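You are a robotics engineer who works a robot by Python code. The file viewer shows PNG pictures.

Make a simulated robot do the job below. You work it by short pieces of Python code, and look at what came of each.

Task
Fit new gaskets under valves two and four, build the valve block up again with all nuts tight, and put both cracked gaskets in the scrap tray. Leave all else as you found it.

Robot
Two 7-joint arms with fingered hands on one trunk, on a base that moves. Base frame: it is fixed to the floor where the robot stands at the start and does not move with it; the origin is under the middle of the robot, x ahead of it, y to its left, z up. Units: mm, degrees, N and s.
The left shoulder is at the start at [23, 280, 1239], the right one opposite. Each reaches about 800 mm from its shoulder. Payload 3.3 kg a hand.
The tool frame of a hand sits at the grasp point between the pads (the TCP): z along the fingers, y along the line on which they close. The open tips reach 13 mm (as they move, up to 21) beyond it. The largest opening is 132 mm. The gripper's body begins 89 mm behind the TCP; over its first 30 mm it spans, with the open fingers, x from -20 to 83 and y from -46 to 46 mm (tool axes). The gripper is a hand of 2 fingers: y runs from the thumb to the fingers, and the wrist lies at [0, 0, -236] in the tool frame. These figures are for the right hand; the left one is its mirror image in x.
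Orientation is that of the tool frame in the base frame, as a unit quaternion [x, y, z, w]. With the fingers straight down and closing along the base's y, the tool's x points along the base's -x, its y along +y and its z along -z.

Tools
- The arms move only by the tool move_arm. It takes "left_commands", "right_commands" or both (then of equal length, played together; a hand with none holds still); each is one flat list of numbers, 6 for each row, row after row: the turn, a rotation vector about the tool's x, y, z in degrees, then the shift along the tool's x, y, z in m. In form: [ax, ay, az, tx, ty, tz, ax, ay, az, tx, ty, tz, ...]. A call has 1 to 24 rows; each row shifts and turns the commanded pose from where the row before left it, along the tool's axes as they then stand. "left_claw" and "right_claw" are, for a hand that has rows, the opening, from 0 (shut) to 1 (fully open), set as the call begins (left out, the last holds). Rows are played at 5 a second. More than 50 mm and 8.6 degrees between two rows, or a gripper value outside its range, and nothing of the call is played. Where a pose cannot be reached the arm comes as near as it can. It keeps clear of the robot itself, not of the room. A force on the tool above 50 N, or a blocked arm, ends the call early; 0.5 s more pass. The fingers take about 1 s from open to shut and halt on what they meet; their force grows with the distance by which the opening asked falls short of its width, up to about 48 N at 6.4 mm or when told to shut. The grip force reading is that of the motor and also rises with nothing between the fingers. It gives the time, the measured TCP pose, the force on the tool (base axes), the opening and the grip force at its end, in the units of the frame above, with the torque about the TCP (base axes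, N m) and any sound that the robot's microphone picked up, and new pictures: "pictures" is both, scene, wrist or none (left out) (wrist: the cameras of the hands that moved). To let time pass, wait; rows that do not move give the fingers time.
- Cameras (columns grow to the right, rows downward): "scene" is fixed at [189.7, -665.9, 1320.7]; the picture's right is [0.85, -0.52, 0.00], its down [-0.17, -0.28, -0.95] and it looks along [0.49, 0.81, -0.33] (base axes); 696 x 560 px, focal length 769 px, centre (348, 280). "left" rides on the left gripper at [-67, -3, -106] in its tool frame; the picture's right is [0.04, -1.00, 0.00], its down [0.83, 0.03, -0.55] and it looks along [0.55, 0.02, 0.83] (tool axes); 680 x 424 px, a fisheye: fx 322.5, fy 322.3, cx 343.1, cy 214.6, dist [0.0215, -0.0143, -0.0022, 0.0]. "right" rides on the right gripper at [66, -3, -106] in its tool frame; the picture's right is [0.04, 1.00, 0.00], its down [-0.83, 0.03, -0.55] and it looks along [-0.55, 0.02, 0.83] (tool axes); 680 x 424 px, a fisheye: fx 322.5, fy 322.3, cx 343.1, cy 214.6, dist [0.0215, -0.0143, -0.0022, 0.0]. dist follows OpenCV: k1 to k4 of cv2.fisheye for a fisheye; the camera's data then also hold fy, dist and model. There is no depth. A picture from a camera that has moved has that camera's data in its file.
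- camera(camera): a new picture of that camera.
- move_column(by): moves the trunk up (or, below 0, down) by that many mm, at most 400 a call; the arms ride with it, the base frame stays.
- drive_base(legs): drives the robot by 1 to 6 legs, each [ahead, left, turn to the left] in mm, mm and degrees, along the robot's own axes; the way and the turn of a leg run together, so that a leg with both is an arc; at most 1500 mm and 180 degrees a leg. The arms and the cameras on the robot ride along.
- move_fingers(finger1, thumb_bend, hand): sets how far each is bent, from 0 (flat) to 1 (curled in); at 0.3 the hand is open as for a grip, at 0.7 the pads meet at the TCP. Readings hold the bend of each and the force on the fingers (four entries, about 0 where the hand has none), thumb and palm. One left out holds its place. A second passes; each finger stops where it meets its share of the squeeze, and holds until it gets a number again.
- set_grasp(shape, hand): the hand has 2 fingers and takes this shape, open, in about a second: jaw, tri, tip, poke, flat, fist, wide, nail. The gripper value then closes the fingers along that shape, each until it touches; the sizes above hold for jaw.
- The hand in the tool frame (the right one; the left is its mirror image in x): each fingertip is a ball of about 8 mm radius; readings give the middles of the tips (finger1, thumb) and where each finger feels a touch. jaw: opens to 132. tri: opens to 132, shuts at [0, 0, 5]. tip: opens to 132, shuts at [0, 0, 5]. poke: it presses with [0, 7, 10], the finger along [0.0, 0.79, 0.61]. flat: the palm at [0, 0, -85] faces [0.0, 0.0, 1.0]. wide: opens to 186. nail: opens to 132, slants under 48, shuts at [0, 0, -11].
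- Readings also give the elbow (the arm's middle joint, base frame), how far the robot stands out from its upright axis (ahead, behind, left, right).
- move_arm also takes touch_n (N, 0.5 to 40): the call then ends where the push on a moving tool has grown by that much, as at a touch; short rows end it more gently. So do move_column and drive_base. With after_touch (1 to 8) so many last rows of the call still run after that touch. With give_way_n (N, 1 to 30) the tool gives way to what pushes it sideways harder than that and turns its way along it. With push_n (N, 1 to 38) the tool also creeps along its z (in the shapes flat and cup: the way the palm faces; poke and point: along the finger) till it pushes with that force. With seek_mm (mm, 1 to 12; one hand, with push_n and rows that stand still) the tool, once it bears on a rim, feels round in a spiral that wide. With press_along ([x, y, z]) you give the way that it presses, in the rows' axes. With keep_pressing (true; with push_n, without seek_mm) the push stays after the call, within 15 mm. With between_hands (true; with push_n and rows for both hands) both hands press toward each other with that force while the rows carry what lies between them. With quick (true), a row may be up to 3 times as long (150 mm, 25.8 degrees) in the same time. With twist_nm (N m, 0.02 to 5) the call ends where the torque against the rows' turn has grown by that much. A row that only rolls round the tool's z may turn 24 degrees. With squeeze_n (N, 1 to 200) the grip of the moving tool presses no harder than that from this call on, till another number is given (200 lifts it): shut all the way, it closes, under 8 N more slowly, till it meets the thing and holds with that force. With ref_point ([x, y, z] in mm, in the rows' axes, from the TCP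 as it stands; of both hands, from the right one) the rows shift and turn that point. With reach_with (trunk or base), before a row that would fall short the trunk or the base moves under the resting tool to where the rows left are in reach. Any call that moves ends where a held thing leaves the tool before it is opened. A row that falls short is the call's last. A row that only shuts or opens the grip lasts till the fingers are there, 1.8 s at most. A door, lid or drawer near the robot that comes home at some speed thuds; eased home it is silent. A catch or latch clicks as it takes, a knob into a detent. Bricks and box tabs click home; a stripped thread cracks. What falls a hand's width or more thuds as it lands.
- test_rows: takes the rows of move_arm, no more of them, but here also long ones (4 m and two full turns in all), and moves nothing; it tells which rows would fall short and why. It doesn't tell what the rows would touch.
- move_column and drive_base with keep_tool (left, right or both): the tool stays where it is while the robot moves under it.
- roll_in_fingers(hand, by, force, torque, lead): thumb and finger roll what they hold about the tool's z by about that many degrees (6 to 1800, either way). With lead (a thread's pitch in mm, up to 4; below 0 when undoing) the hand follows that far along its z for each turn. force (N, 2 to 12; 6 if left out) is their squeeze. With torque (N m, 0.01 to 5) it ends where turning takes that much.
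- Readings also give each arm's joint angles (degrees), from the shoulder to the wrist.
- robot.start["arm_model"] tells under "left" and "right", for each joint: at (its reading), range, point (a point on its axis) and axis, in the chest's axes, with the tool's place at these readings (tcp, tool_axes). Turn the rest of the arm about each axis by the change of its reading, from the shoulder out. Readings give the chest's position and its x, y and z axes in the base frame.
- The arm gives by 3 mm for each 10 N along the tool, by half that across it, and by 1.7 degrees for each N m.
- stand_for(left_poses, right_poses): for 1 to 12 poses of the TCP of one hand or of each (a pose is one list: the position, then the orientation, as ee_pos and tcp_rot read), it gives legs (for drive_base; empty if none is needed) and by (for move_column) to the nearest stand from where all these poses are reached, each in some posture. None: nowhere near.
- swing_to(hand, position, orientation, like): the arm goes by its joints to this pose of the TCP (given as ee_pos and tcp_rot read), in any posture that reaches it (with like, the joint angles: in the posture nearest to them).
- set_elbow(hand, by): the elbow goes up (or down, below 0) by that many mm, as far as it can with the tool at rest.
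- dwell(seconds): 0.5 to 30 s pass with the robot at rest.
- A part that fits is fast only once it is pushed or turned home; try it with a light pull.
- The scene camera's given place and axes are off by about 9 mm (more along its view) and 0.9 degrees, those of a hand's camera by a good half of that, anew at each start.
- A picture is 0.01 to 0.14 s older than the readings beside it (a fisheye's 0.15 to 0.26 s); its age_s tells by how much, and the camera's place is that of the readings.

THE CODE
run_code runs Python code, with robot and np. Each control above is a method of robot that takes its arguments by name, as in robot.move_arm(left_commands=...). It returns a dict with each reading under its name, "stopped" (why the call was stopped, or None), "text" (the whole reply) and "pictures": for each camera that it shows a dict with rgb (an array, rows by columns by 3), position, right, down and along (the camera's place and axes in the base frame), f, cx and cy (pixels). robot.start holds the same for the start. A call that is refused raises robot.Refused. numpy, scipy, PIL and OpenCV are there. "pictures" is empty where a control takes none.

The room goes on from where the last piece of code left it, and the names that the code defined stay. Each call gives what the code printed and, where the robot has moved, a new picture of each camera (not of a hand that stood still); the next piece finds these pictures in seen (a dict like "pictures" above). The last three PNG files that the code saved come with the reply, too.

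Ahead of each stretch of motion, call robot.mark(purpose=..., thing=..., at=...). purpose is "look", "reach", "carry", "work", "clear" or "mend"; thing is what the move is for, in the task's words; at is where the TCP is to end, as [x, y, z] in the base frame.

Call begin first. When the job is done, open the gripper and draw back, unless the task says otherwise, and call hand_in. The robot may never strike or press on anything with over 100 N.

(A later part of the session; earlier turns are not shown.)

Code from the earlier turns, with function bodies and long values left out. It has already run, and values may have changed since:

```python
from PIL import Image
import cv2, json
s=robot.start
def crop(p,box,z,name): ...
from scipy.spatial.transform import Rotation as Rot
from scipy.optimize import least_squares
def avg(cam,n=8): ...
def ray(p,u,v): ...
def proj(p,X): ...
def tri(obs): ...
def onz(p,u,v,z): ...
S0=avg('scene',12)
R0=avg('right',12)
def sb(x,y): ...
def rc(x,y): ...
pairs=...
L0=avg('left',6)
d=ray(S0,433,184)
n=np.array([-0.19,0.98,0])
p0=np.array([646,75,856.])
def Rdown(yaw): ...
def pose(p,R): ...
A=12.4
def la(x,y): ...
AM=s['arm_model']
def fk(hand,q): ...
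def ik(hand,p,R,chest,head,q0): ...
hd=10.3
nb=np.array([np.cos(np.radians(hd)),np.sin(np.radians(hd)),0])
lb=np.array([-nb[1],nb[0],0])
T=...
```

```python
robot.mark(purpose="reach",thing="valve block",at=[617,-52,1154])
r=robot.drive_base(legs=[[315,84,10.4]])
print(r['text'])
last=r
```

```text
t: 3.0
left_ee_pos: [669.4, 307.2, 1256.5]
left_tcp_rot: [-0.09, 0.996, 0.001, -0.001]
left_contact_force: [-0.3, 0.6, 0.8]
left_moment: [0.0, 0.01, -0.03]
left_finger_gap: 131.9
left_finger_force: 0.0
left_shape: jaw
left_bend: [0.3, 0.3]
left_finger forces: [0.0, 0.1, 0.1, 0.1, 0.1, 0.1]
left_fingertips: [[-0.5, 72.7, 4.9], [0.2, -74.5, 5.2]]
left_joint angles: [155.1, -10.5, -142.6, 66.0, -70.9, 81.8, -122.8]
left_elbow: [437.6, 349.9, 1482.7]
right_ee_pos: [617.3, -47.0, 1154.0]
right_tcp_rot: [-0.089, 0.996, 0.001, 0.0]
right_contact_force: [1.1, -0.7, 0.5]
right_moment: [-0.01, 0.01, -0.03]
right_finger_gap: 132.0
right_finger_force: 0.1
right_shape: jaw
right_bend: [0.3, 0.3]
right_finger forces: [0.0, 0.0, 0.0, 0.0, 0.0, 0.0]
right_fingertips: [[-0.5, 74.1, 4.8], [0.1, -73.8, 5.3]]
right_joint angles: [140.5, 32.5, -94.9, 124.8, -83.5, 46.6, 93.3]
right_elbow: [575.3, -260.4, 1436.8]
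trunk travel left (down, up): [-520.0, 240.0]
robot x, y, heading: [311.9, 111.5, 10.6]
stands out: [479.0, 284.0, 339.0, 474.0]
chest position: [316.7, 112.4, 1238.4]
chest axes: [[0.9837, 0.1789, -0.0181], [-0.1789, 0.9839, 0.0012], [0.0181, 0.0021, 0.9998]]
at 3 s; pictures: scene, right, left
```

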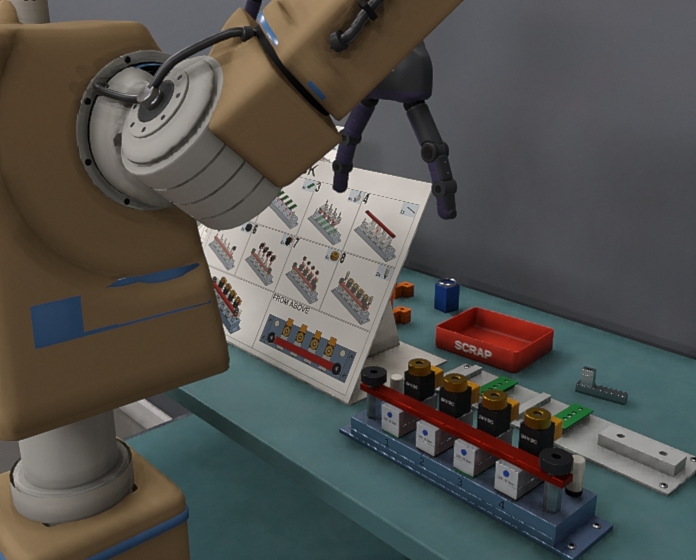

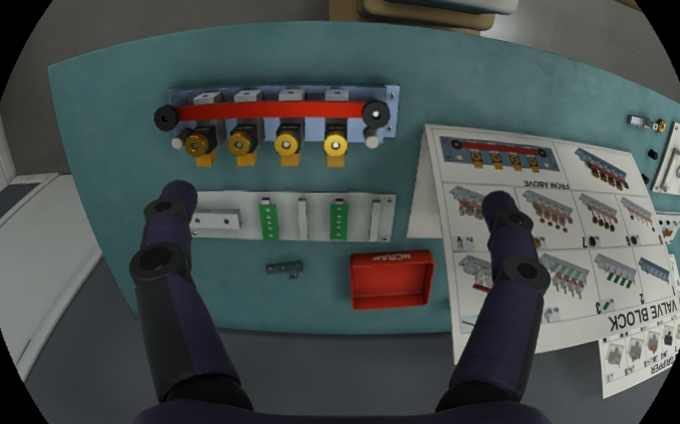

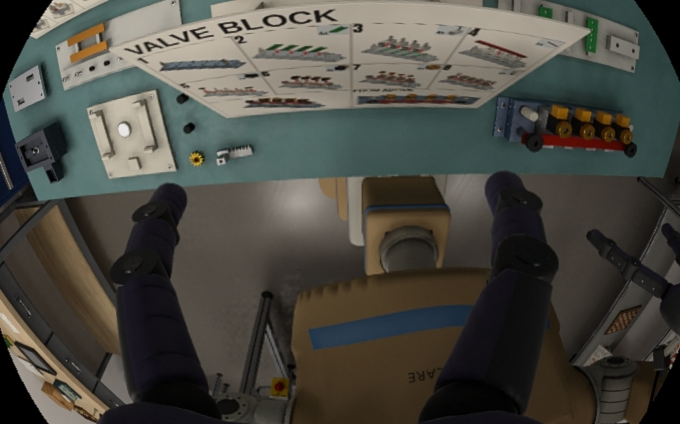

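```python
R1=avg('right',10);S1=avg('scene',8);L1=avg('left',6)
R1['tcp']=(np.array(r['right_ee_pos']),Rot.from_quat(r['right_tcp_rot']))
R0['tcp']=(np.array(s['right_ee_pos']),Rot.from_quat(s['right_tcp_rot']))
print({a:b for a,b in R1.items() if a!='rgb'})
crop(R1,(150,70,410,180),6,'a.png')
crop(R1,(180,180,440,320),6,'b.png')
crop(S1,(310,80,480,230),6,'c.png')
```

```text
{'position': array([ 553.3,  -61.8, 1261.7]), 'right': array([-0.22  ,  0.9755,  0.002 ]), 'down': array([0.8133, 0.1822, 0.5526]), 'along': array([ 0.5387,  0.1232, -0.8334]), 'f': 322.5, 'cx': 343.1, 'cy': 214.6, 'fy': 322.3, 'dist': array([ 0.0215, -0.0143, -0.0022,  0.    ]), 'model': 'fisheye', 'age_s': 0.239, 'tcp': (array([ 617.3,  -47. , 1154. ]), Rotation.from_matrix(array([[-9.84157018e-01, -1.77298993e-01, -1.78011037e-04],
                            [-1.77298993e-01,  9.84155018e-01,  1.99212351e-03],
                            [-1.78011037e-04,  1.99212351e-03, -9.99998000e-01]])))}
at 3 s; pictures: a.png, b.png, c.png
```

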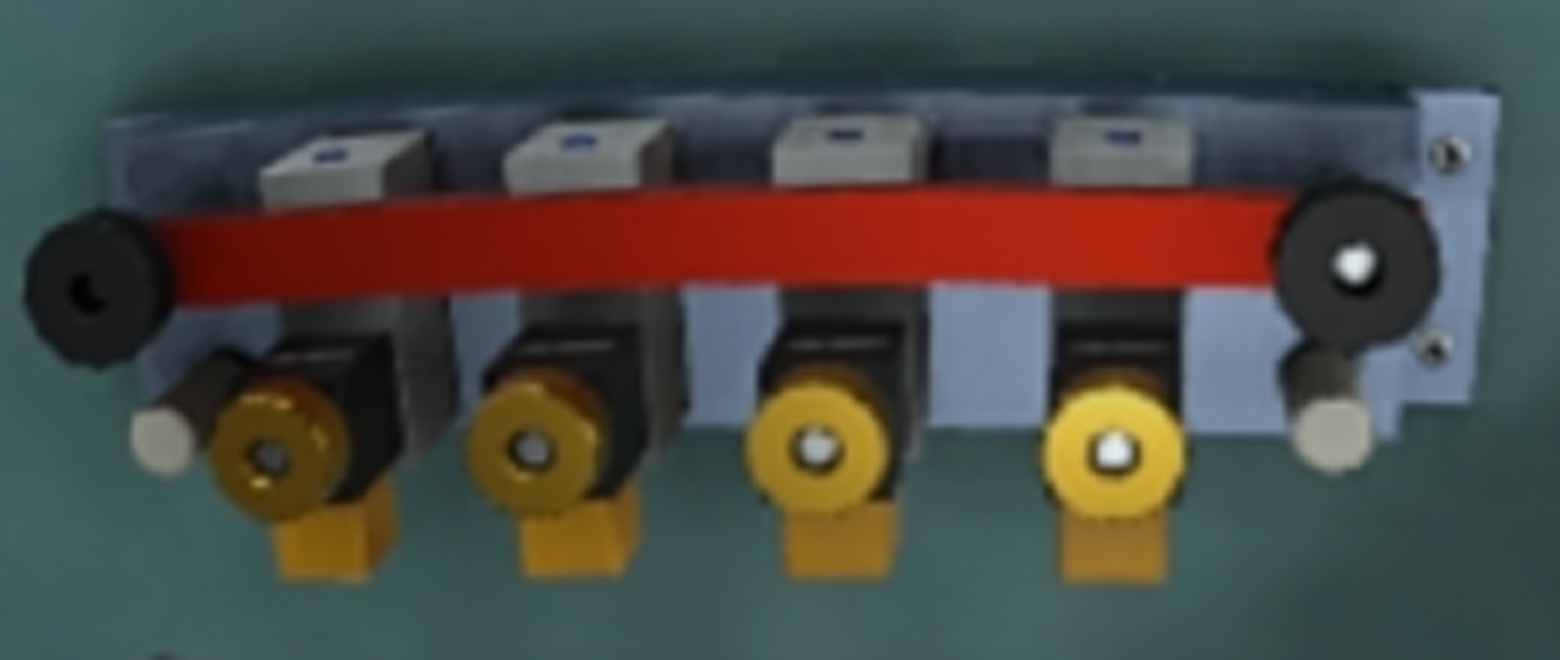

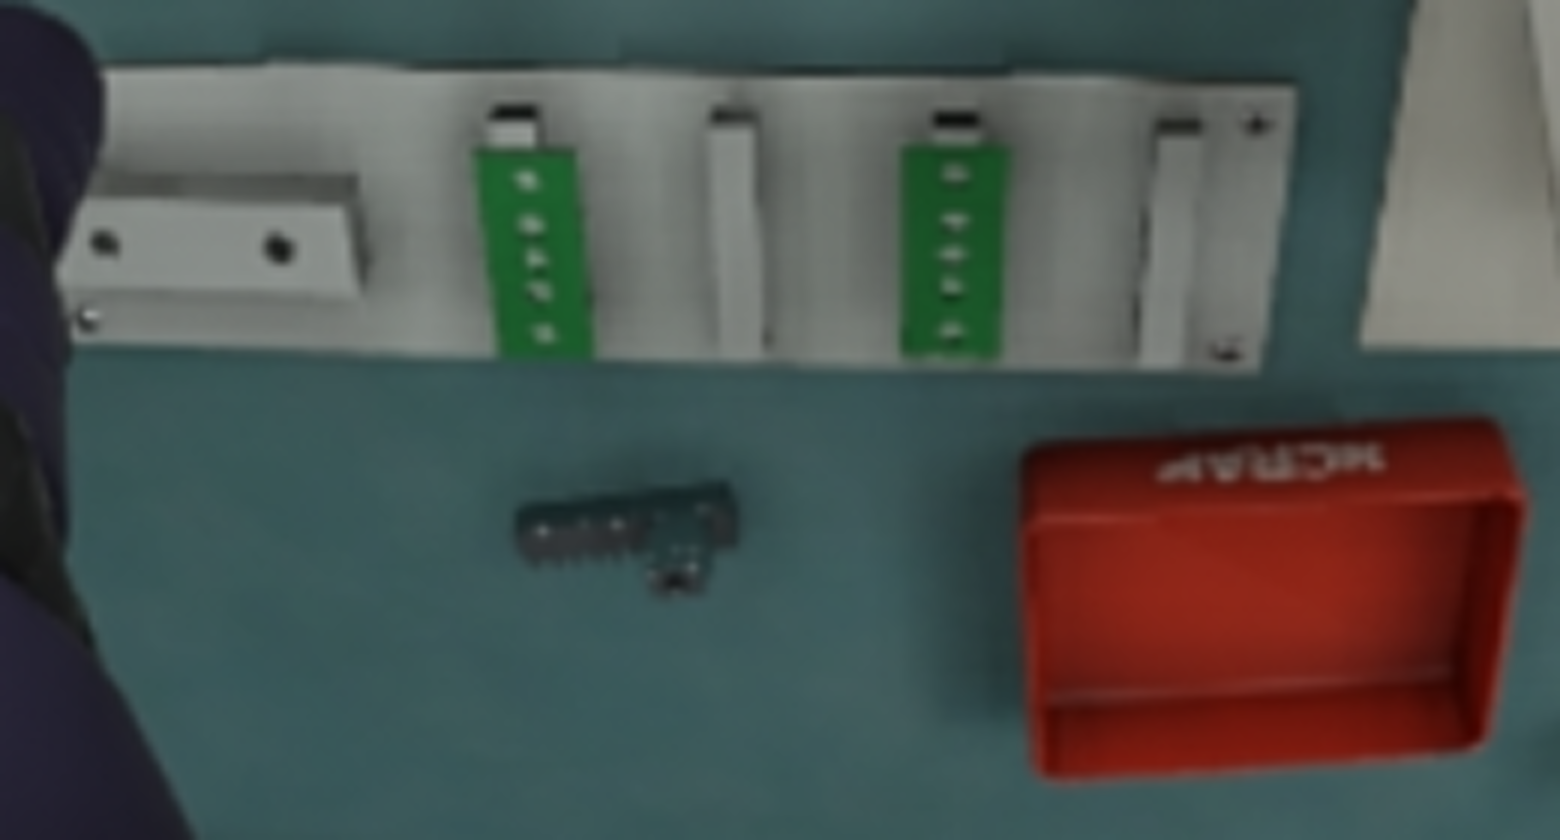

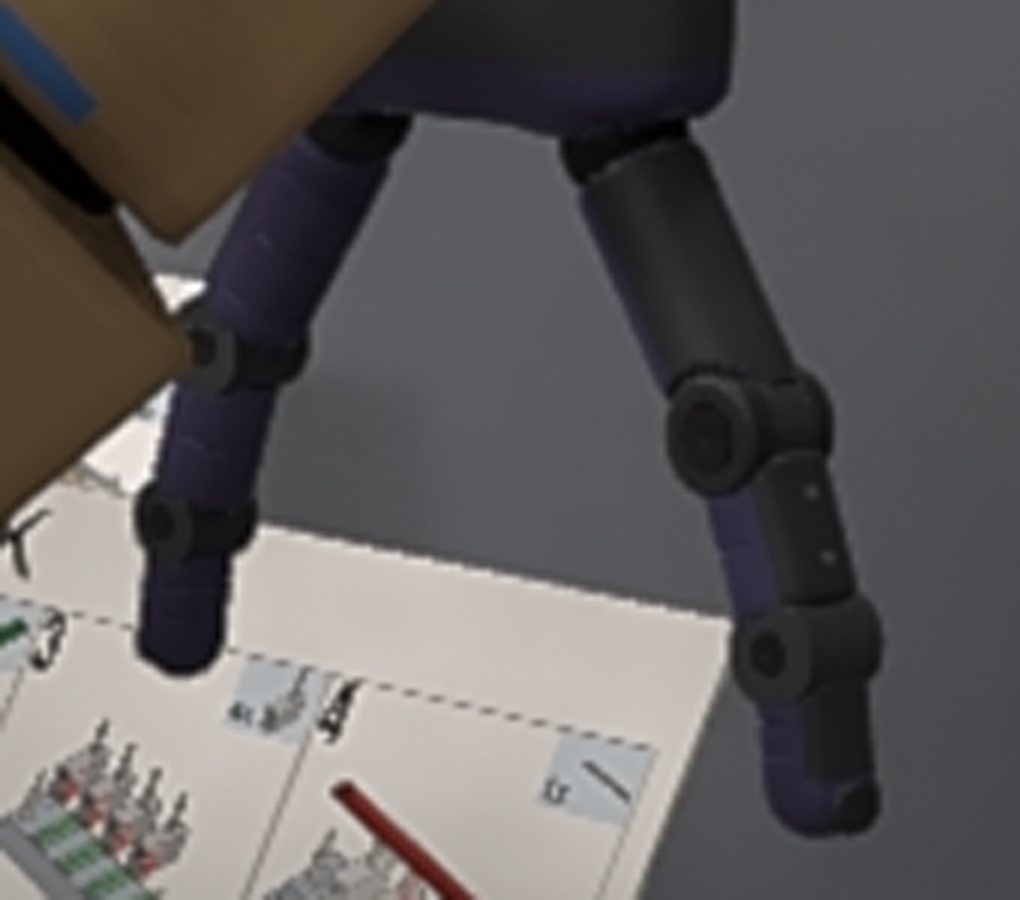

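```python
def grid(p,box,z,name,marks=None,step=10,gain=1.0,gamma=1.0):
    im=p['rgb'];x0,y0,x1,y1=box
    c=cv2.resize(np.ascontiguousarray(im[y0:y1,x0:x1]),None,fx=z,fy=z,interpolation=cv2.INTER_CUBIC)
    if gain!=1 or gamma!=1: c=np.clip(255*gain*(c/255.)**gamma,0,255).astype(np.uint8)
    if marks is not None:
        for m in marks:
            m=np.atleast_2d(m)
            for u,v in m:
                cv2.circle(c,(int(round(((u-x0+.5)*z-.5)*16)),int(round(((v-y0+.5)*z-.5)*16))),24 if len(m)>1 else 40,(255,0,255),-1,cv2.LINE_AA,4)
    if name: Image.fromarray(c).save(name)
    return c
def ballpts(p,X,rad=8,n=24):
    d=X-p['position'];d/=np.linalg.norm(d);a=np.cross(d,[0.3,0.2,1]);a/=np.linalg.norm(a);b=np.cross(d,a)
    t=np.linspace(0,2*np.pi,n,endpoint=False)
    return proj(p,X+rad*(np.outer(np.cos(t),a)+np.outer(np.sin(t),b)))
tp,tR=R1['tcp'];tips=[tp+tR.apply(x) for x in r['right_fingertips']]
c1=grid(R1,(470,175,530,235),10,None,[ballpts(R1,tips[0]),proj(R1,tips[0])],gamma=.6)
c2=grid(R1,(150,170,210,230),10,None,[ballpts(R1,tips[1]),proj(R1,tips[1])],gamma=.6)
Image.fromarray(np.hstack([c1,c2])).save('a.png')
c1=grid(S1,(320,160,360,200),12,None,[ballpts(S1,tips[0]),proj(S1,tips[0])],gamma=.6)
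c2=grid(S1,(425,190,465,230),12,None,[ballpts(S1,tips[1]),proj(S1,tips[1])],gamma=.6)
tp,tR=R0['tcp'];tips0=[tp+tR.apply(x) for x in s['right_fingertips']]
c3=grid(S0,(20,250,80,310),8,None,[ballpts(S0,tips0[0]),proj(S0,tips0[0])],gamma=.6)
c4=grid(S0,(85,335,145,395),8,None,[ballpts(S0,tips0[1]),proj(S0,tips0[1])],gamma=.6)
Image.fromarray(np.vstack([np.hstack([c1,c2]),np.hstack([c3,c4])])).save('b.png')
print([proj(R1,t) for t in tips],[proj(S1,t) for t in tips],[proj(S0,t) for t in tips0])
```

```text
[array([508.75130921, 204.95815291]), array([175.0244969 , 190.74342331])] [array([340.17894873, 185.29615579]), array([444.64408427, 211.10908584])] [array([ 50.19938997, 281.04502739]), array([108.56115704, 360.57893164])]
at 3 s; pictures: a.png, b.png
```

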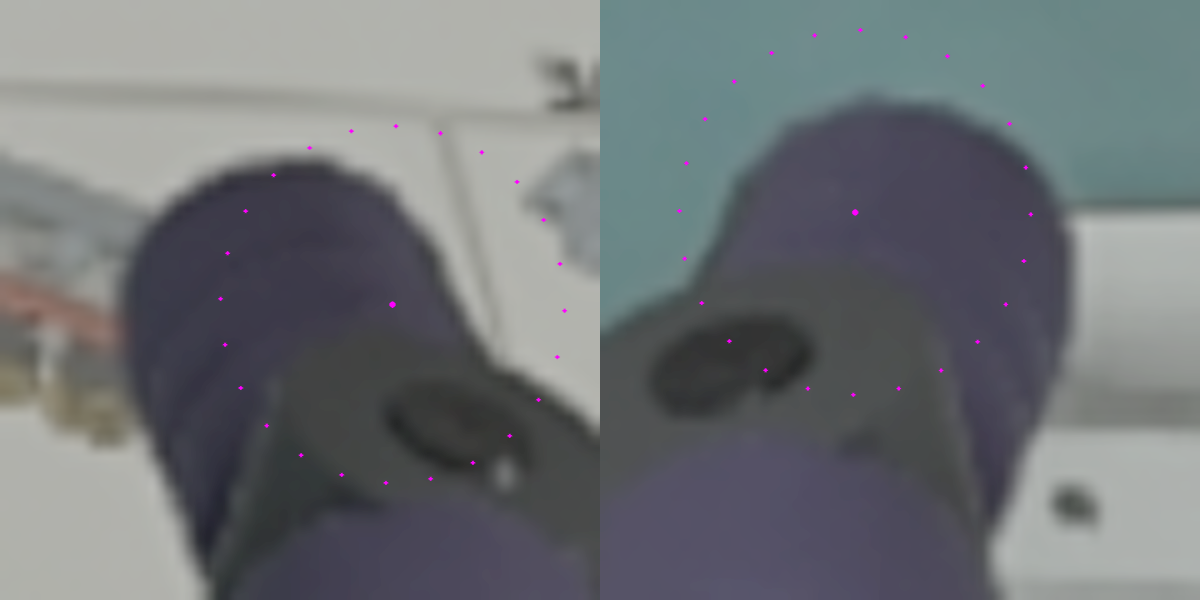

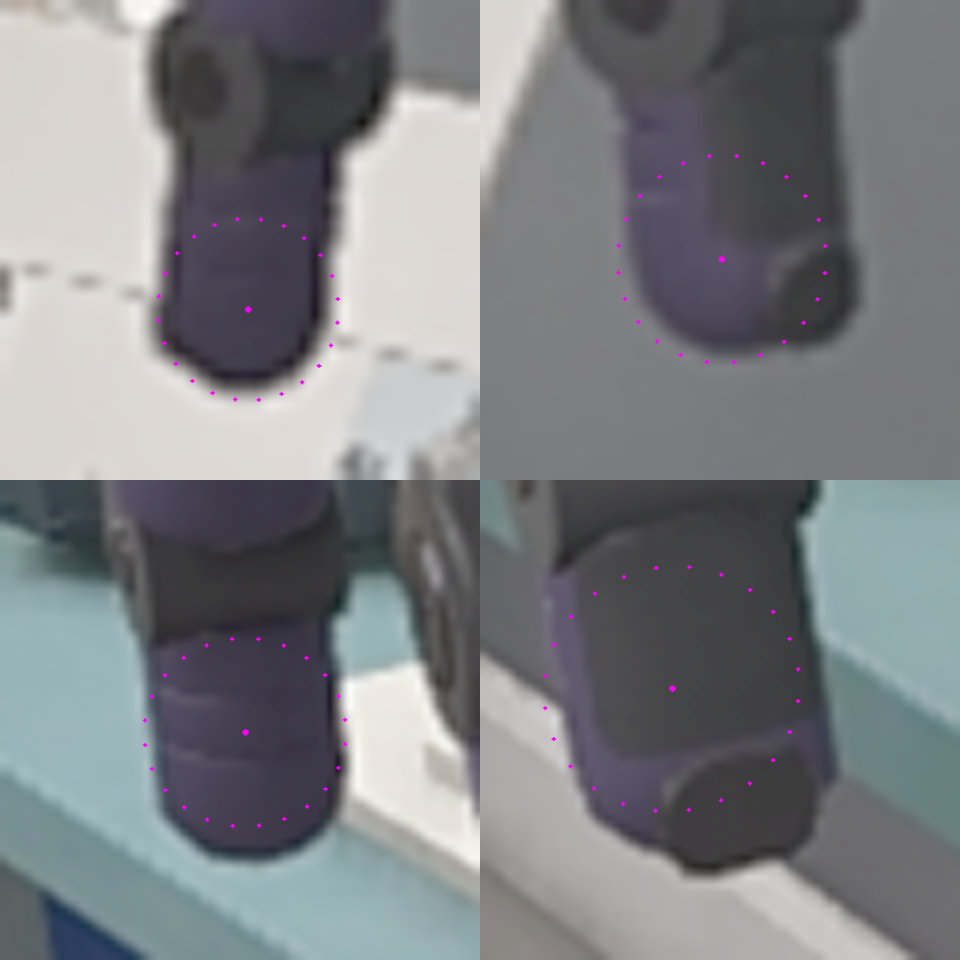

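```python
def cp(o,z): return lambda x,y:(o[0]+(x+.5)/z-.5,o[1]+(y+.5)/z-.5)
OBS=[]  # (view,name,u,v,sigma)
V={'S':S0,'R0':R0,'R1':R1}
def add(view,f,d,sg=0.4):
    for k,xy in d.items(): OBS.append((view,k,*f(*xy),sg))
add('S',sb,{k:v[0] for k,v in pairs.items()});add('R0',rc,{k:v[1] for k,v in pairs.items()},0.5)
add('R1',cp((150,70),6),{'nutL':(1358,268),'nutR':(92,293),'b1':(1113,452),'b2':(817,449),'b3':(532,451),'b4':(270,456),'dot1':(1122,137),'dot2':(845,135),'dot3':(577,142),'dot4':(329,155),'scrL1':(1447,153),'scrL2':(1433,347),'silL':(1333,433),'silR':(162,440)})
add('R0',rc,{'scrL1':(887,160),'scrL2':(879,241),'pl4':(878,400)},0.5)
add('R1',cp((180,180),6),{'h1':(279,247),'h2':(103,243),'pl2':(89,319),'pl3':(1226,349),'pl4':(1256,123),'gR0':(527,180),'gR1':(531,223),'gR2':(536,259),'gR3':(540,292),'gR4':(545,333),'gL0':(955,172),'gL1':(954,219),'gL2':(952,254),'gL3':(952,286),'gL4':(951,331)})
add('S',cp((496,370),6),{'gR4':(507,234),'gR3':(467,257),'gR2':(441,274),'gR1':(416,291),'silR':(492,530)})
add('S',cp((330,340),6),{'gL4':(1060,246),'gL3':(1018,265),'gL2':(990,279),'silL':(399,222)})
FIX=[('S',tips[0],339.7,185.2,1.0),('S',tips[1],445.2,211.3,1.0),('S',tips0[0],50.7,285.7,2),('S',tips0[1],112.6,368.2,3),('R1',tips[0],497.6,206.5,1.5),('R1',tips[1],180.5,196,1.5)]
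def corr(p,d):
    M=np.stack([p['right'],p['down'],p['along']],1);U,_,Vt=np.linalg.svd(M);M=U@Vt
    q=dict(p);q['position']=p['position']+M@d[:3];M2=M@Rot.from_rotvec(np.radians(d[3:6])).as_matrix()
    q['right'],q['down'],q['along']=M2.T;return q
CAL={'R':np.zeros(6),'S':np.zeros(6)};PT={}
def ba(verbose=True,extra=None,vs=(0.3,0.08)):
    global CAL,PT,VC,VD
    cnt={}
    for v,k,*_ in OBS: cnt.setdefault(k,set()).add(v)
    names=[k for k in cnt if len(cnt[k])>1];ob=[o for o in OBS if o[1] in names]
    rv=[v for v in V if v!='S']
    X0=[tri([(V[o[0]],o[2],o[3]) for o in ob if o[1]==k])[0] for k in names]
    def views(x):
        d={'S':corr(V['S'],x[6:12])}
        for i,v in enumerate(rv): d[v]=corr(V[v],x[:6]+x[12+6*i:18+6*i])
        return d
    n0=12+6*len(rv)
    byv={v:[o for o in ob if o[0]==v] for v in V}
    idx={v:np.array([names.index(o[1]) for o in byv[v]],int) for v in V};uv={v:np.array([o[2:5] for o in byv[v]]).reshape(-1,3) for v in V}
    def f(x):
        vw=views(x);X=x[n0:].reshape(-1,3);res=[]
        for v in V:
            if len(idx[v]): res.append(((proj(vw[v],X[idx[v]])-uv[v][:,:2])/uv[v][:,2:]).ravel())
        for v,Y,u,w,sg in FIX: res.append((proj(vw[v],Y)-[u,w])/sg)
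        res.append(x[:6]/[3,3,4,.35,.35,.35]);res.append(x[6:12]/[5,5,8,.6,.6,.6])
        for i,v in enumerate(rv):
            k=4 if v=='R0' else 1
            res.append(x[12+6*i:18+6*i]/(k*np.repeat(vs,3)))
        if extra: res.append(extra(dict(zip(names,X))))
        return np.concatenate(res)
    o=least_squares(f,np.r_[np.zeros(n0),np.ravel(X0)],loss='soft_l1',f_scale=2)
    x=o.x;CAL={'R':x[:6],'S':x[6:12]};PT=dict(zip(names,x[n0:].reshape(-1,3)));VC=views(x);VD={v:x[12+6*i:18+6*i] for i,v in enumerate(rv)}
    cov=np.linalg.pinv(o.jac.T@o.jac);sd=np.sqrt(np.diag(cov))
    if verbose:
        print('rms',np.sqrt(np.mean(o.fun**2)).round(2),'R',x[:6].round(2),sd[:6].round(2),'S',x[6:12].round(2))
        for v in rv: print(v,VD[v].round(2))
        for i,k in enumerate(names): print(k,PT[k].round(1),sd[n0+3*i:n0+3*i+3].round(1))
        for v,Y,u,w,sg in FIX: print('fix',v,(proj(VC[v],Y)-[u,w]).round(1))
        for v,k,u,w,sg in ob:
            e=proj(VC[v],PT[k])-[u,w]
            if np.hypot(*e)>2.5*sg: print('big',v,k,e.round(1))
ba()
```

```text
rms 0.41 R [ 1.22  0.33 -8.61  0.5   0.17  0.22] [1.   0.81 0.9  0.25 0.26 0.19] S [-4.42 -4.57  0.83 -0.33  0.33  0.19]
R0 [ 0.28  0.88  0.49 -0.07 -0.01  0.13]
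R1 [-0.01 -0.05 -0.06  0.03  0.01  0.  ]
nutL [628.2  -6.2 937.7] [1.2 1.2 1.4]
nutR [ 673.9 -240.7  937.4] [1.5 1.2 1.5]
b1 [666.  -41.6 953.3] [1.3 1.1 1.4]
b2 [675.9 -92.4 953.1] [1.3 1.1 1.3]
b3 [ 685.6 -143.4  953.3] [1.4 1.1 1.3]
b4 [ 695.1 -194.5  952.8] [1.5 1.1 1.4]
dot1 [620.7 -50.4 906.2] [1.3 1.2 1.5]
dot2 [ 630.7 -101.5  905.8] [1.4 1.2 1.4]
dot3 [ 640.2 -152.6  906.3] [1.4 1.2 1.4]
dot4 [ 649.6 -203.5  906.6] [1.5 1.2 1.5]
scrR1 [ 673.1 -270.   857.5] [2.1 1.6 2.2]
scrR2 [ 715.8 -261.9  857.6] [2.3 1.6 2.3]
h1 [ 850.4 -177.4  871.1] [2.5 1.5 2.1]
h2 [ 859.6 -226.6  871.7] [2.6 1.5 2.2]
pl [ 825.8 -254.1  858.7] [3.  1.8 2.6]
pl2 [ 898.3 -238.5  857.8] [2.9 1.6 2.4]
pl3 [837.7  73.3 858.4] [3.  2.5 2.7]
scrL1 [618.1  19.8 855.8] [1.6 1.6 2.5]
scrL2 [660.9  28.1 858.4] [1.8 1.7 2.6]
silL [6.659e+02 9.000e-01 9.182e+02] [1.5 1.4 1.6]
silR [ 711.8 -234.4  918.7] [1.7 1.3 1.6]
pl4 [769.4  60.6 857.2] [2.7 2.2 3.3]
gR1 [ 831.5 -112.3  867.4] [2.5 1.6 2.1]
gR2 [ 841.7 -109.8  867.2] [2.5 1.6 2.1]
gR3 [ 851.5 -107.7  867.2] [2.6 1.7 2.2]
gR4 [ 865.2 -105.4  867.2] [2.7 1.7 2.2]
gL2 [817.   -6.2 867.6] [2.5 1.9 2.3]
gL3 [826.9  -4.1 867.4] [2.6 2.  2.3]
gL4 [841.5  -1.4 866.7] [2.7 2.  2.4]
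fix S [-0.1 -0.2]
fix S [-0.3 -0.1]
fix S [ 0.5 -1.4]
fix S [-0.5 -2.3]
fix R1 [-0.8  0.5]
fix R1 [ 0.2 -1.2]
at 3 s; pictures: none, as the robot has not moved
```

```python
np.set_printoptions(suppress=True,linewidth=160)
from scipy.interpolate import CubicSpline, PchipInterpolator
def cur(): return np.array(last['right_ee_pos'],float),Rot.from_quat(last['right_tcp_rot'])
def show(r,full=False):
    p=np.array(r['right_ee_pos']);R=Rot.from_quat(r['right_tcp_rot']);e=(R*Rot.from_quat([0,1,0,0]).inv()).as_euler('zyx',degrees=True)
    print('t',r['t'],'pos',p,'yaw/tilt',e.round(2),'F',r['right_contact_force'],'M',r['right_moment'],'gap',r['right_finger_gap'],'grip',r['right_finger_force'],'ff',r['right_finger forces'],'tips',r['right_fingertips'],'q',r['right_joint angles'],'stopped',r['stopped'])
    known=('left_','right_','t:','trunk','robot x','stands','chest')
    for ln in r['text'].split('\n'):
        if full or not ln.startswith(known) or ('touch' in ln and ln.startswith('right')) or 'mean' in ln: print('   |',ln)
def rows_for(poses,start=None):
    p,R=start if start else cur();out=[]
    for p2,R2 in poses:
        out+=list(np.degrees((R.inv()*R2).as_rotvec()))+list(R.inv().apply(np.array(p2)-p)/1000);p,R=np.array(p2,float),R2
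    return [float(x) for x in out]
def path(wps,R1_=None,step=40,start=None,rot=(0,1),ease=True,nmin=1,rad=25):
    # polyline with rounded corners, sampled with a gentle start and end
    p0,R0_=start if start else cur();R1_=R1_ if R1_ is not None else R0_
    P=[p0]+[np.array(w,float) for w in wps];D=[P[0]]
    for i in range(1,len(P)-1):
        a,b,c=P[i-1],P[i],P[i+1];l1=np.linalg.norm(b-a);l2=np.linalg.norm(c-b);k=min(rad,l1*.49,l2*.49)
        s0=b+(a-b)/l1*k;s1=b+(c-b)/l2*k
        D+=[(1-t)**2*s0+2*t*(1-t)*b+t*t*s1 for t in np.linspace(0,1,12)]
    D.append(P[-1]);D=np.array(D);L=np.r_[0,np.cumsum(np.linalg.norm(np.diff(D,axis=0),axis=1))]+1e-9*np.arange(len(D))
    rv=(R0_.inv()*R1_).as_rotvec()
    for n in range(nmin,25):
        w=np.ones(n)
        if ease and n>=3: w[0]=.6;w[-1]=.45
        if ease and n>=6: w[-2]=.8
        f=np.cumsum(w)/w.sum();g=np.clip((f-rot[0])/(rot[1]-rot[0]),0,1)
        if np.max(np.diff(np.r_[0,f]))*L[-1]<=step and np.max(np.diff(np.r_[0,g]))*np.degrees(np.linalg.norm(rv))<=8.4: break
    else: raise Exception('too long')
    return [(np.array([np.interp(a*L[-1],L,D[:,j]) for j in range(3)]),R0_*Rot.from_rotvec(rv*b)) for a,b in zip(f,g)]
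def go(wps,R=None,gap=None,step=40,rot=(0,1),hold=0,start=None,quiet=False,nmin=1,rad=25,ease=True,**kw):
    global last
    rows=rows_for(path(wps,R,step,start,rot,ease,nmin,rad),start)+[0.]*6*hold
    if gap is not None: kw['right_claw']=float(gap)/132
    last=robot.move_arm(right_commands=rows,**kw)
    if not quiet: show(last)
    return last
def snap(name,n=6):
    p=avg('right',n);p['tcp']=cur();p['tips']=last['right_fingertips'];V[name]=p;return p
A=10.9
robot.mark(purpose="reach",thing="left nut of the clamp bar",at=[628,-6,937])
last=robot.set_grasp(shape='tip',hand='right');show(last)
print(robot.test_rows(right_commands=rows_for(path([[628.2,-6.2,1030],[628.2,-6.2,980]],Rdown(A+90))))['text'])
go([[628.2,-6.2,1030],[628.2,-6.2,980]],Rdown(A+90),gap=46)
R2=snap('R2');S2=avg('scene',6)
```

```text
t 3.9 pos [ 618.5  -45.7 1154.7] yaw/tilt [10.1   0.12  0.1 ] F [0.8, -0.1, 0.2] M [-0.02, -0.03, 0.02] gap 132.0 grip 0.1 ff [0.0, 0.0, 0.0, 0.0, 0.0, 0.0] tips [[-0.5, 74.1, 4.8], [0.1, -73.8, 5.3]] q [140.4, 32.4, -95.0, 124.6, -83.5, 46.5, 93.1] stopped None
every row is in reach
right fingertips at the last pose, as now bent (base frame): [[554.0, -21.0, 976.0], [700.0, 8.0, 976.0]]
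t 6.8 pos [627.4  -7.6 979.2] yaw/tilt [101.12   0.    -0.  ] F [-0.2, -0.1, -0.7] M [0.01, 0.0, -0.04] gap 45.4 grip 0.1 ff [0.0, 0.1, 0.0, 0.0, 0.1, 0.1] tips [[-1.0, 31.0, 4.9], [-0.3, -31.9, 4.6]] q [121.6, 20.9, -115.6, 130.0, -61.5, 13.3, 15.2] stopped None
   | right joints allow a turn about the tool's z of: [150.0, -190.0]
at 7 s; pictures: scene, right
```

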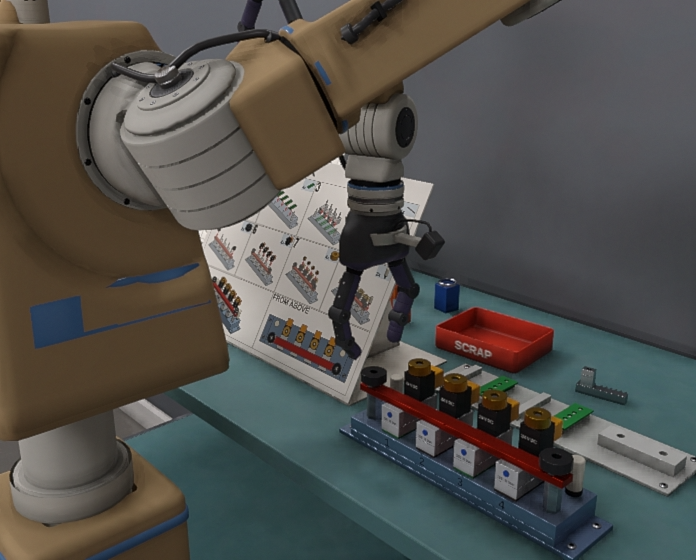

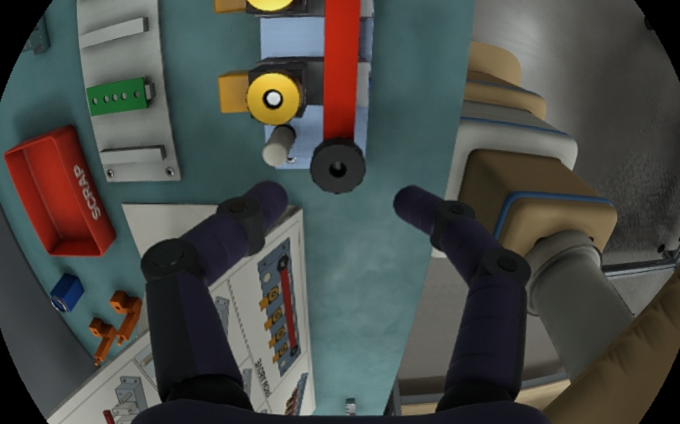

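```python
def camc(p): return corr(p,CAL['R'])
c=camc(R2)
grid(R2,(200,0,440,240),5,'a.png',[proj(c,PT[k]) for k in PT],gamma=.7)
grid(R2,(70,0,200,200),6,'b.png',[proj(c,PT[k]) for k in PT],gamma=.7)
tp,tR=cur();tp2=[tp+tR.apply(x) for x in last['right_fingertips']];cs=corr(S2,CAL['S'])
grid(S2,(325,290,445,420),8,'c.png',[ballpts(cs,t,7.3) for t in tp2],gamma=.7)
```

```text
at 7 s; pictures: a.png, b.png, c.png
```

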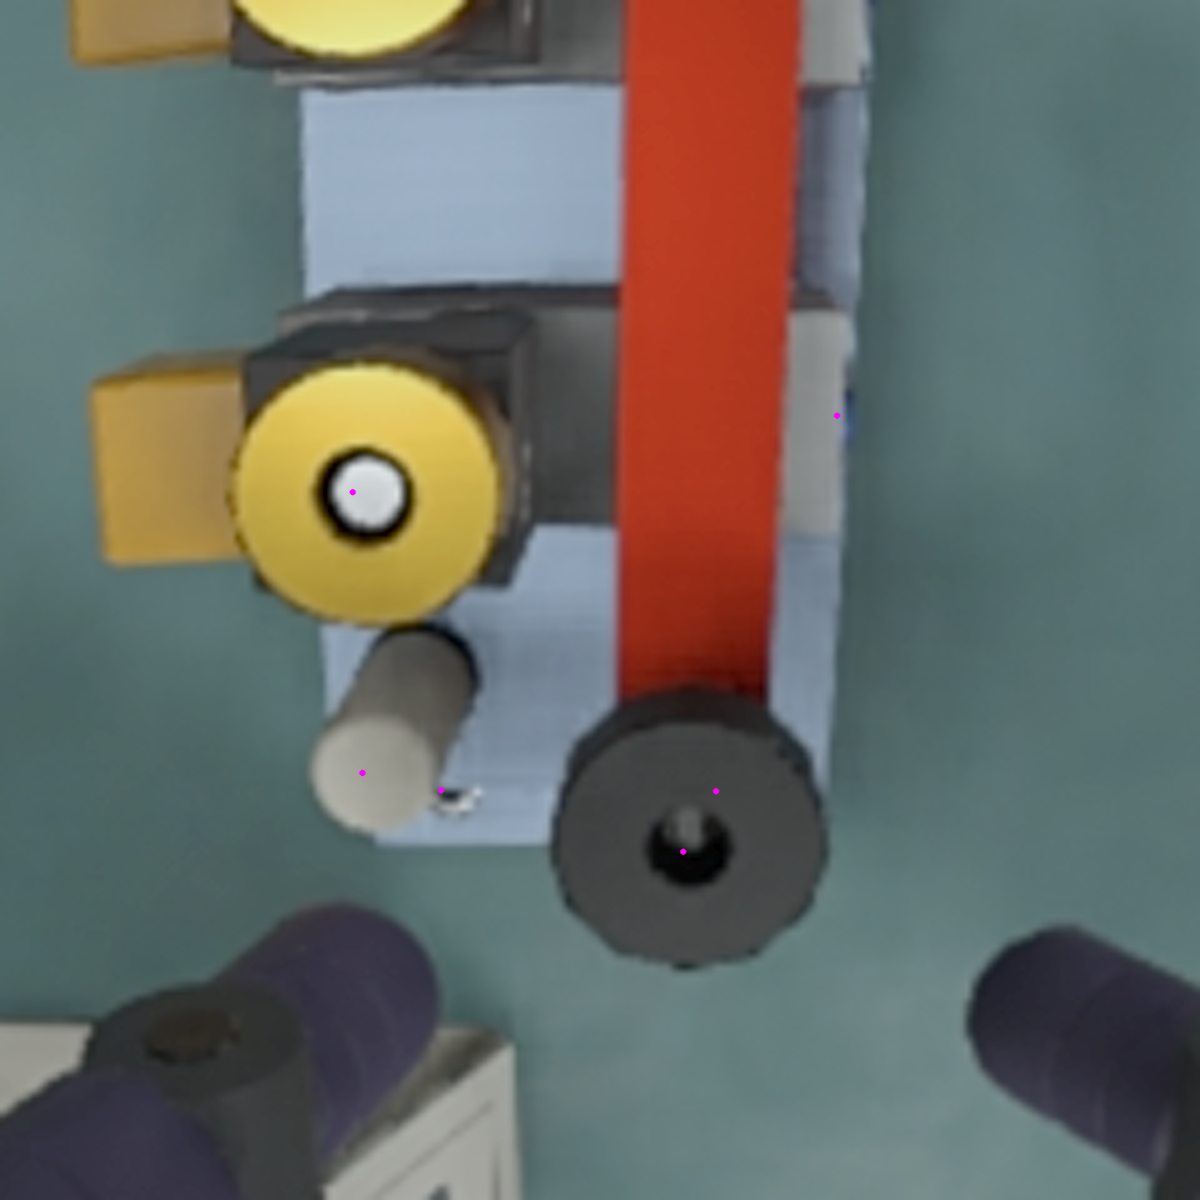

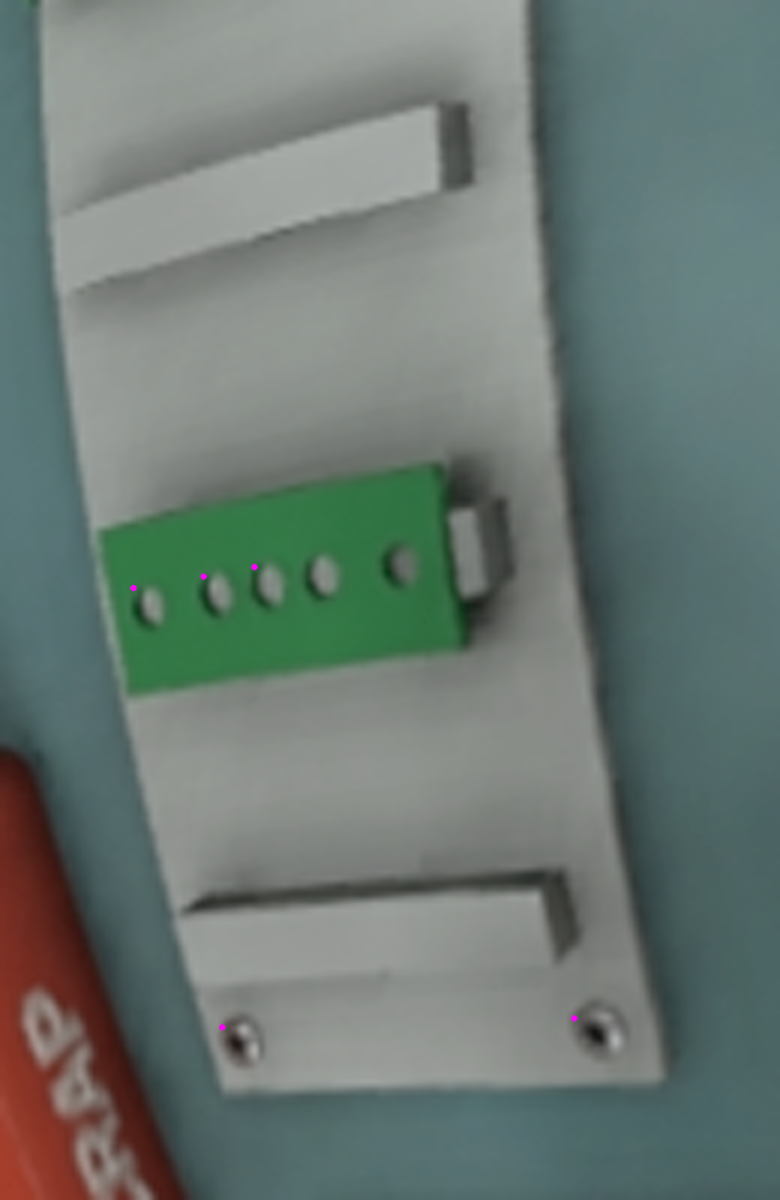

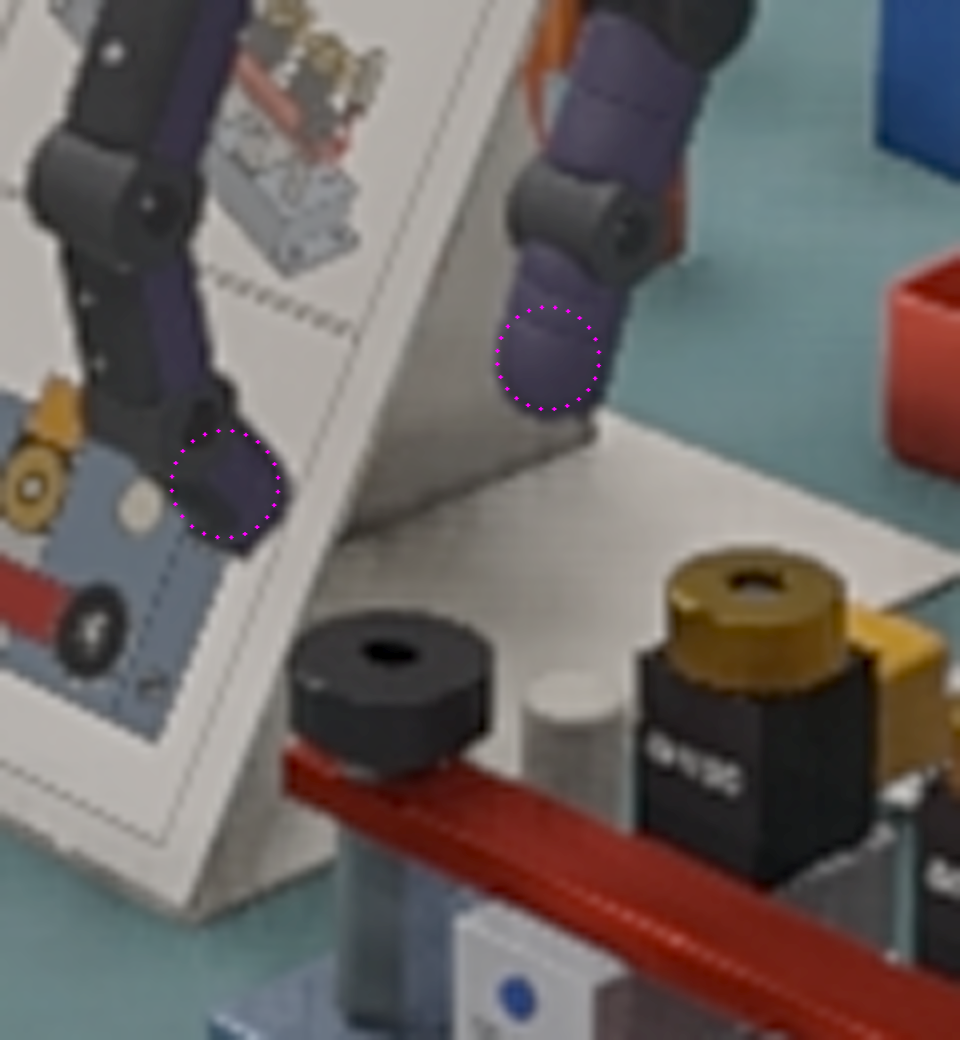

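```python
add('R2',cp((200,0),5),{'nutL':(690,847),'b1':(365,497),'silL':(373,773),'scrL2':(456,797)},0.4)
add('R2',cp((70,0),6),{'gL4':(149,607),'gL3':(217,594),'gL2':(268,585),'gL1':(323,576),'gL0':(402,565),'pl3':(240,1040),'pl4':(598,1030)})
f=cp((200,0),5);g=cp((325,290),8)
FIX+=[('R2',tp2[0],*f(1052,1014),1.5),('R2',tp2[1],*f(353,992),1.5),('S',tp2[0],*g(237,492),1),('S',tp2[1],*g(552,367),1)]
ba(vs=(0.6,0.12))
```

```text
rms 0.53 R [ 0.39  1.62 -9.82  0.53  0.24  0.47] [0.73 0.69 0.87 0.16 0.19 0.19] S [-3.31 -3.52  1.58 -0.23  0.22  0.34]
R0 [ 0.53  1.07  1.18  0.09  0.14 -0.07]
R1 [ 0.14 -0.58  0.29  0.07  0.25 -0.12]
R2 [-0.16  0.58 -0.54 -0.02 -0.21  0.2 ]
nutL [628.3  -4.8 937.6] [0.5 0.6 0.9]
nutR [ 673.7 -239.5  936.9] [1.  0.7 1.2]
b1 [666.  -40.2 953.2] [0.5 0.6 1. ]
b2 [675.7 -91.2 953. ] [0.7 0.6 1. ]
b3 [ 685.4 -142.3  953.1] [0.8 0.7 1. ]
b4 [ 694.9 -193.3  952.4] [1.  0.7 1.1]
dot1 [620.4 -49.  906.3] [0.7 0.7 1. ]
dot2 [ 630.4 -100.2  905.7] [0.7 0.7 1. ]
dot3 [ 639.8 -151.3  906.1] [0.8 0.7 1.1]
dot4 [ 649.3 -202.2  906.3] [0.9 0.7 1.2]
scrR1 [ 672.9 -268.4  856.8] [1.7 1.2 1.8]
scrR2 [ 715.6 -260.3  856.8] [1.8 1.2 1.9]
h1 [ 850.2 -175.6  870.3] [1.6 1.  1.6]
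h2 [ 859.4 -224.9  870.8] [1.7 1.  1.7]
pl [ 825.6 -252.3  857.8] [2.4 1.4 2.1]
pl2 [ 898.1 -236.7  856.7] [2.  1.1 1.9]
pl3 [837.6  75.7 858.1] [1.7 1.8 1.9]
scrL1 [617.4  21.6 856.3] [0.9 1.  2.1]
scrL2 [659.6  29.7 859.9] [0.6 1.  1.7]
silL [665.9   2.4 918. ] [0.6 0.8 1.1]
silR [ 711.5 -233.1  918.2] [1.2 0.8 1.3]
pl4 [767.7  62.2 858.2] [1.4 1.6 2.3]
gR1 [ 831.3 -110.5  866.9] [1.5 1.1 1.6]
gR2 [ 841.5 -107.9  866.6] [1.5 1.1 1.6]
gR3 [ 851.4 -105.8  866.6] [1.6 1.2 1.7]
gR4 [ 865.  -103.5  866.6] [1.6 1.2 1.7]
gL0 [791.7  -9.  869.9] [3.  1.6 4.6]
gL1 [805.6  -6.3 869.3] [3.2 1.6 4.5]
gL2 [817.3  -3.8 867.1] [1.4 1.2 1.6]
gL3 [827.1  -1.8 866.9] [1.4 1.3 1.7]
gL4 [841.7   1.2 866.1] [1.5 1.3 1.7]
fix S [0.1 0.2]
fix S [-0.1 -0.2]
fix S [ 0.2 -0.8]
fix S [-1.2 -2.2]
fix R1 [-2.3 -1. ]
fix R1 [ 0.5 -2. ]
fix R2 [-0.2  0.6]
fix R2 [-1.6  0.9]
fix S [-0.9 -0.5]
fix S [ 0.2 -0.7]
at 7 s; pictures: none, as the robot has not moved
```

```python
go([[628.0,-5.3,937.5]],Rdown(A+90),step=16,gap=40)
R3=snap('R3');S3=avg('scene',6)
grid(R3,(240,120,440,300),6,'a.png',[proj(camc(R3),PT['nutL'])],gamma=.7)
robot.mark(purpose="work",thing="left nut of the clamp bar",at=[628,-5,945])
last=robot.roll_in_fingers(hand='right',by=-360,force=10,lead=-1.5);show(last)
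R4=avg('right',6);S4=avg('scene',6)
grid(R4,(240,120,440,300),6,'b.png',[proj(camc(R4),PT['nutL'])],gamma=.7)
Image.fromarray(np.hstack([grid(S3,(335,340,415,420),8,None,gamma=.7),grid(S4,(335,340,415,420),8,None,gamma=.7)])).save('c.png')
```

```text
t 8.6 pos [629.3  -4.6 939.6] yaw/tilt [101.03   0.09   0.07] F [-0.7, -0.4, 0.0] M [-0.01, 0.03, 0.0] gap 39.5 grip 0.2 ff [0.0, 0.1, 0.0, 0.0, 0.0, 0.1] tips [[0.6, 27.7, 5.1], [0.4, -28.2, 5.1]] q [115.4, 18.3, -119.7, 127.6, -59.4, 6.0, 14.0] stopped None
   | right joints allow a turn about the tool's z of: [160.0, -190.0]
t 66.5 pos [585.9 -27.6 942.6] yaw/tilt [167.15   4.66  -0.4 ] F [0.9, 0.4, 0.3] M [0.0, 0.02, 0.02] gap 0.0 grip 9.7 ff [0.0, 0.1, 0.1, 0.0, 0.1, 0.1] tips [[-1.0, 4.1, 4.6], [0.1, -7.0, 4.1]] q [102.5, 26.7, -101.1, 135.5, -76.8, 7.4, -48.5] stopped the grip shut on nothing
   | left_mean force: [-0.02, 0.08, -0.08]
   | right_mean force: [-0.05, -0.08, 0.04]
   | fingers rolled: -183.0
   | strokes: 4
   | stopped: the grip shut on nothing
at 67 s; pictures: scene, right, a.png, b.png, c.png
```

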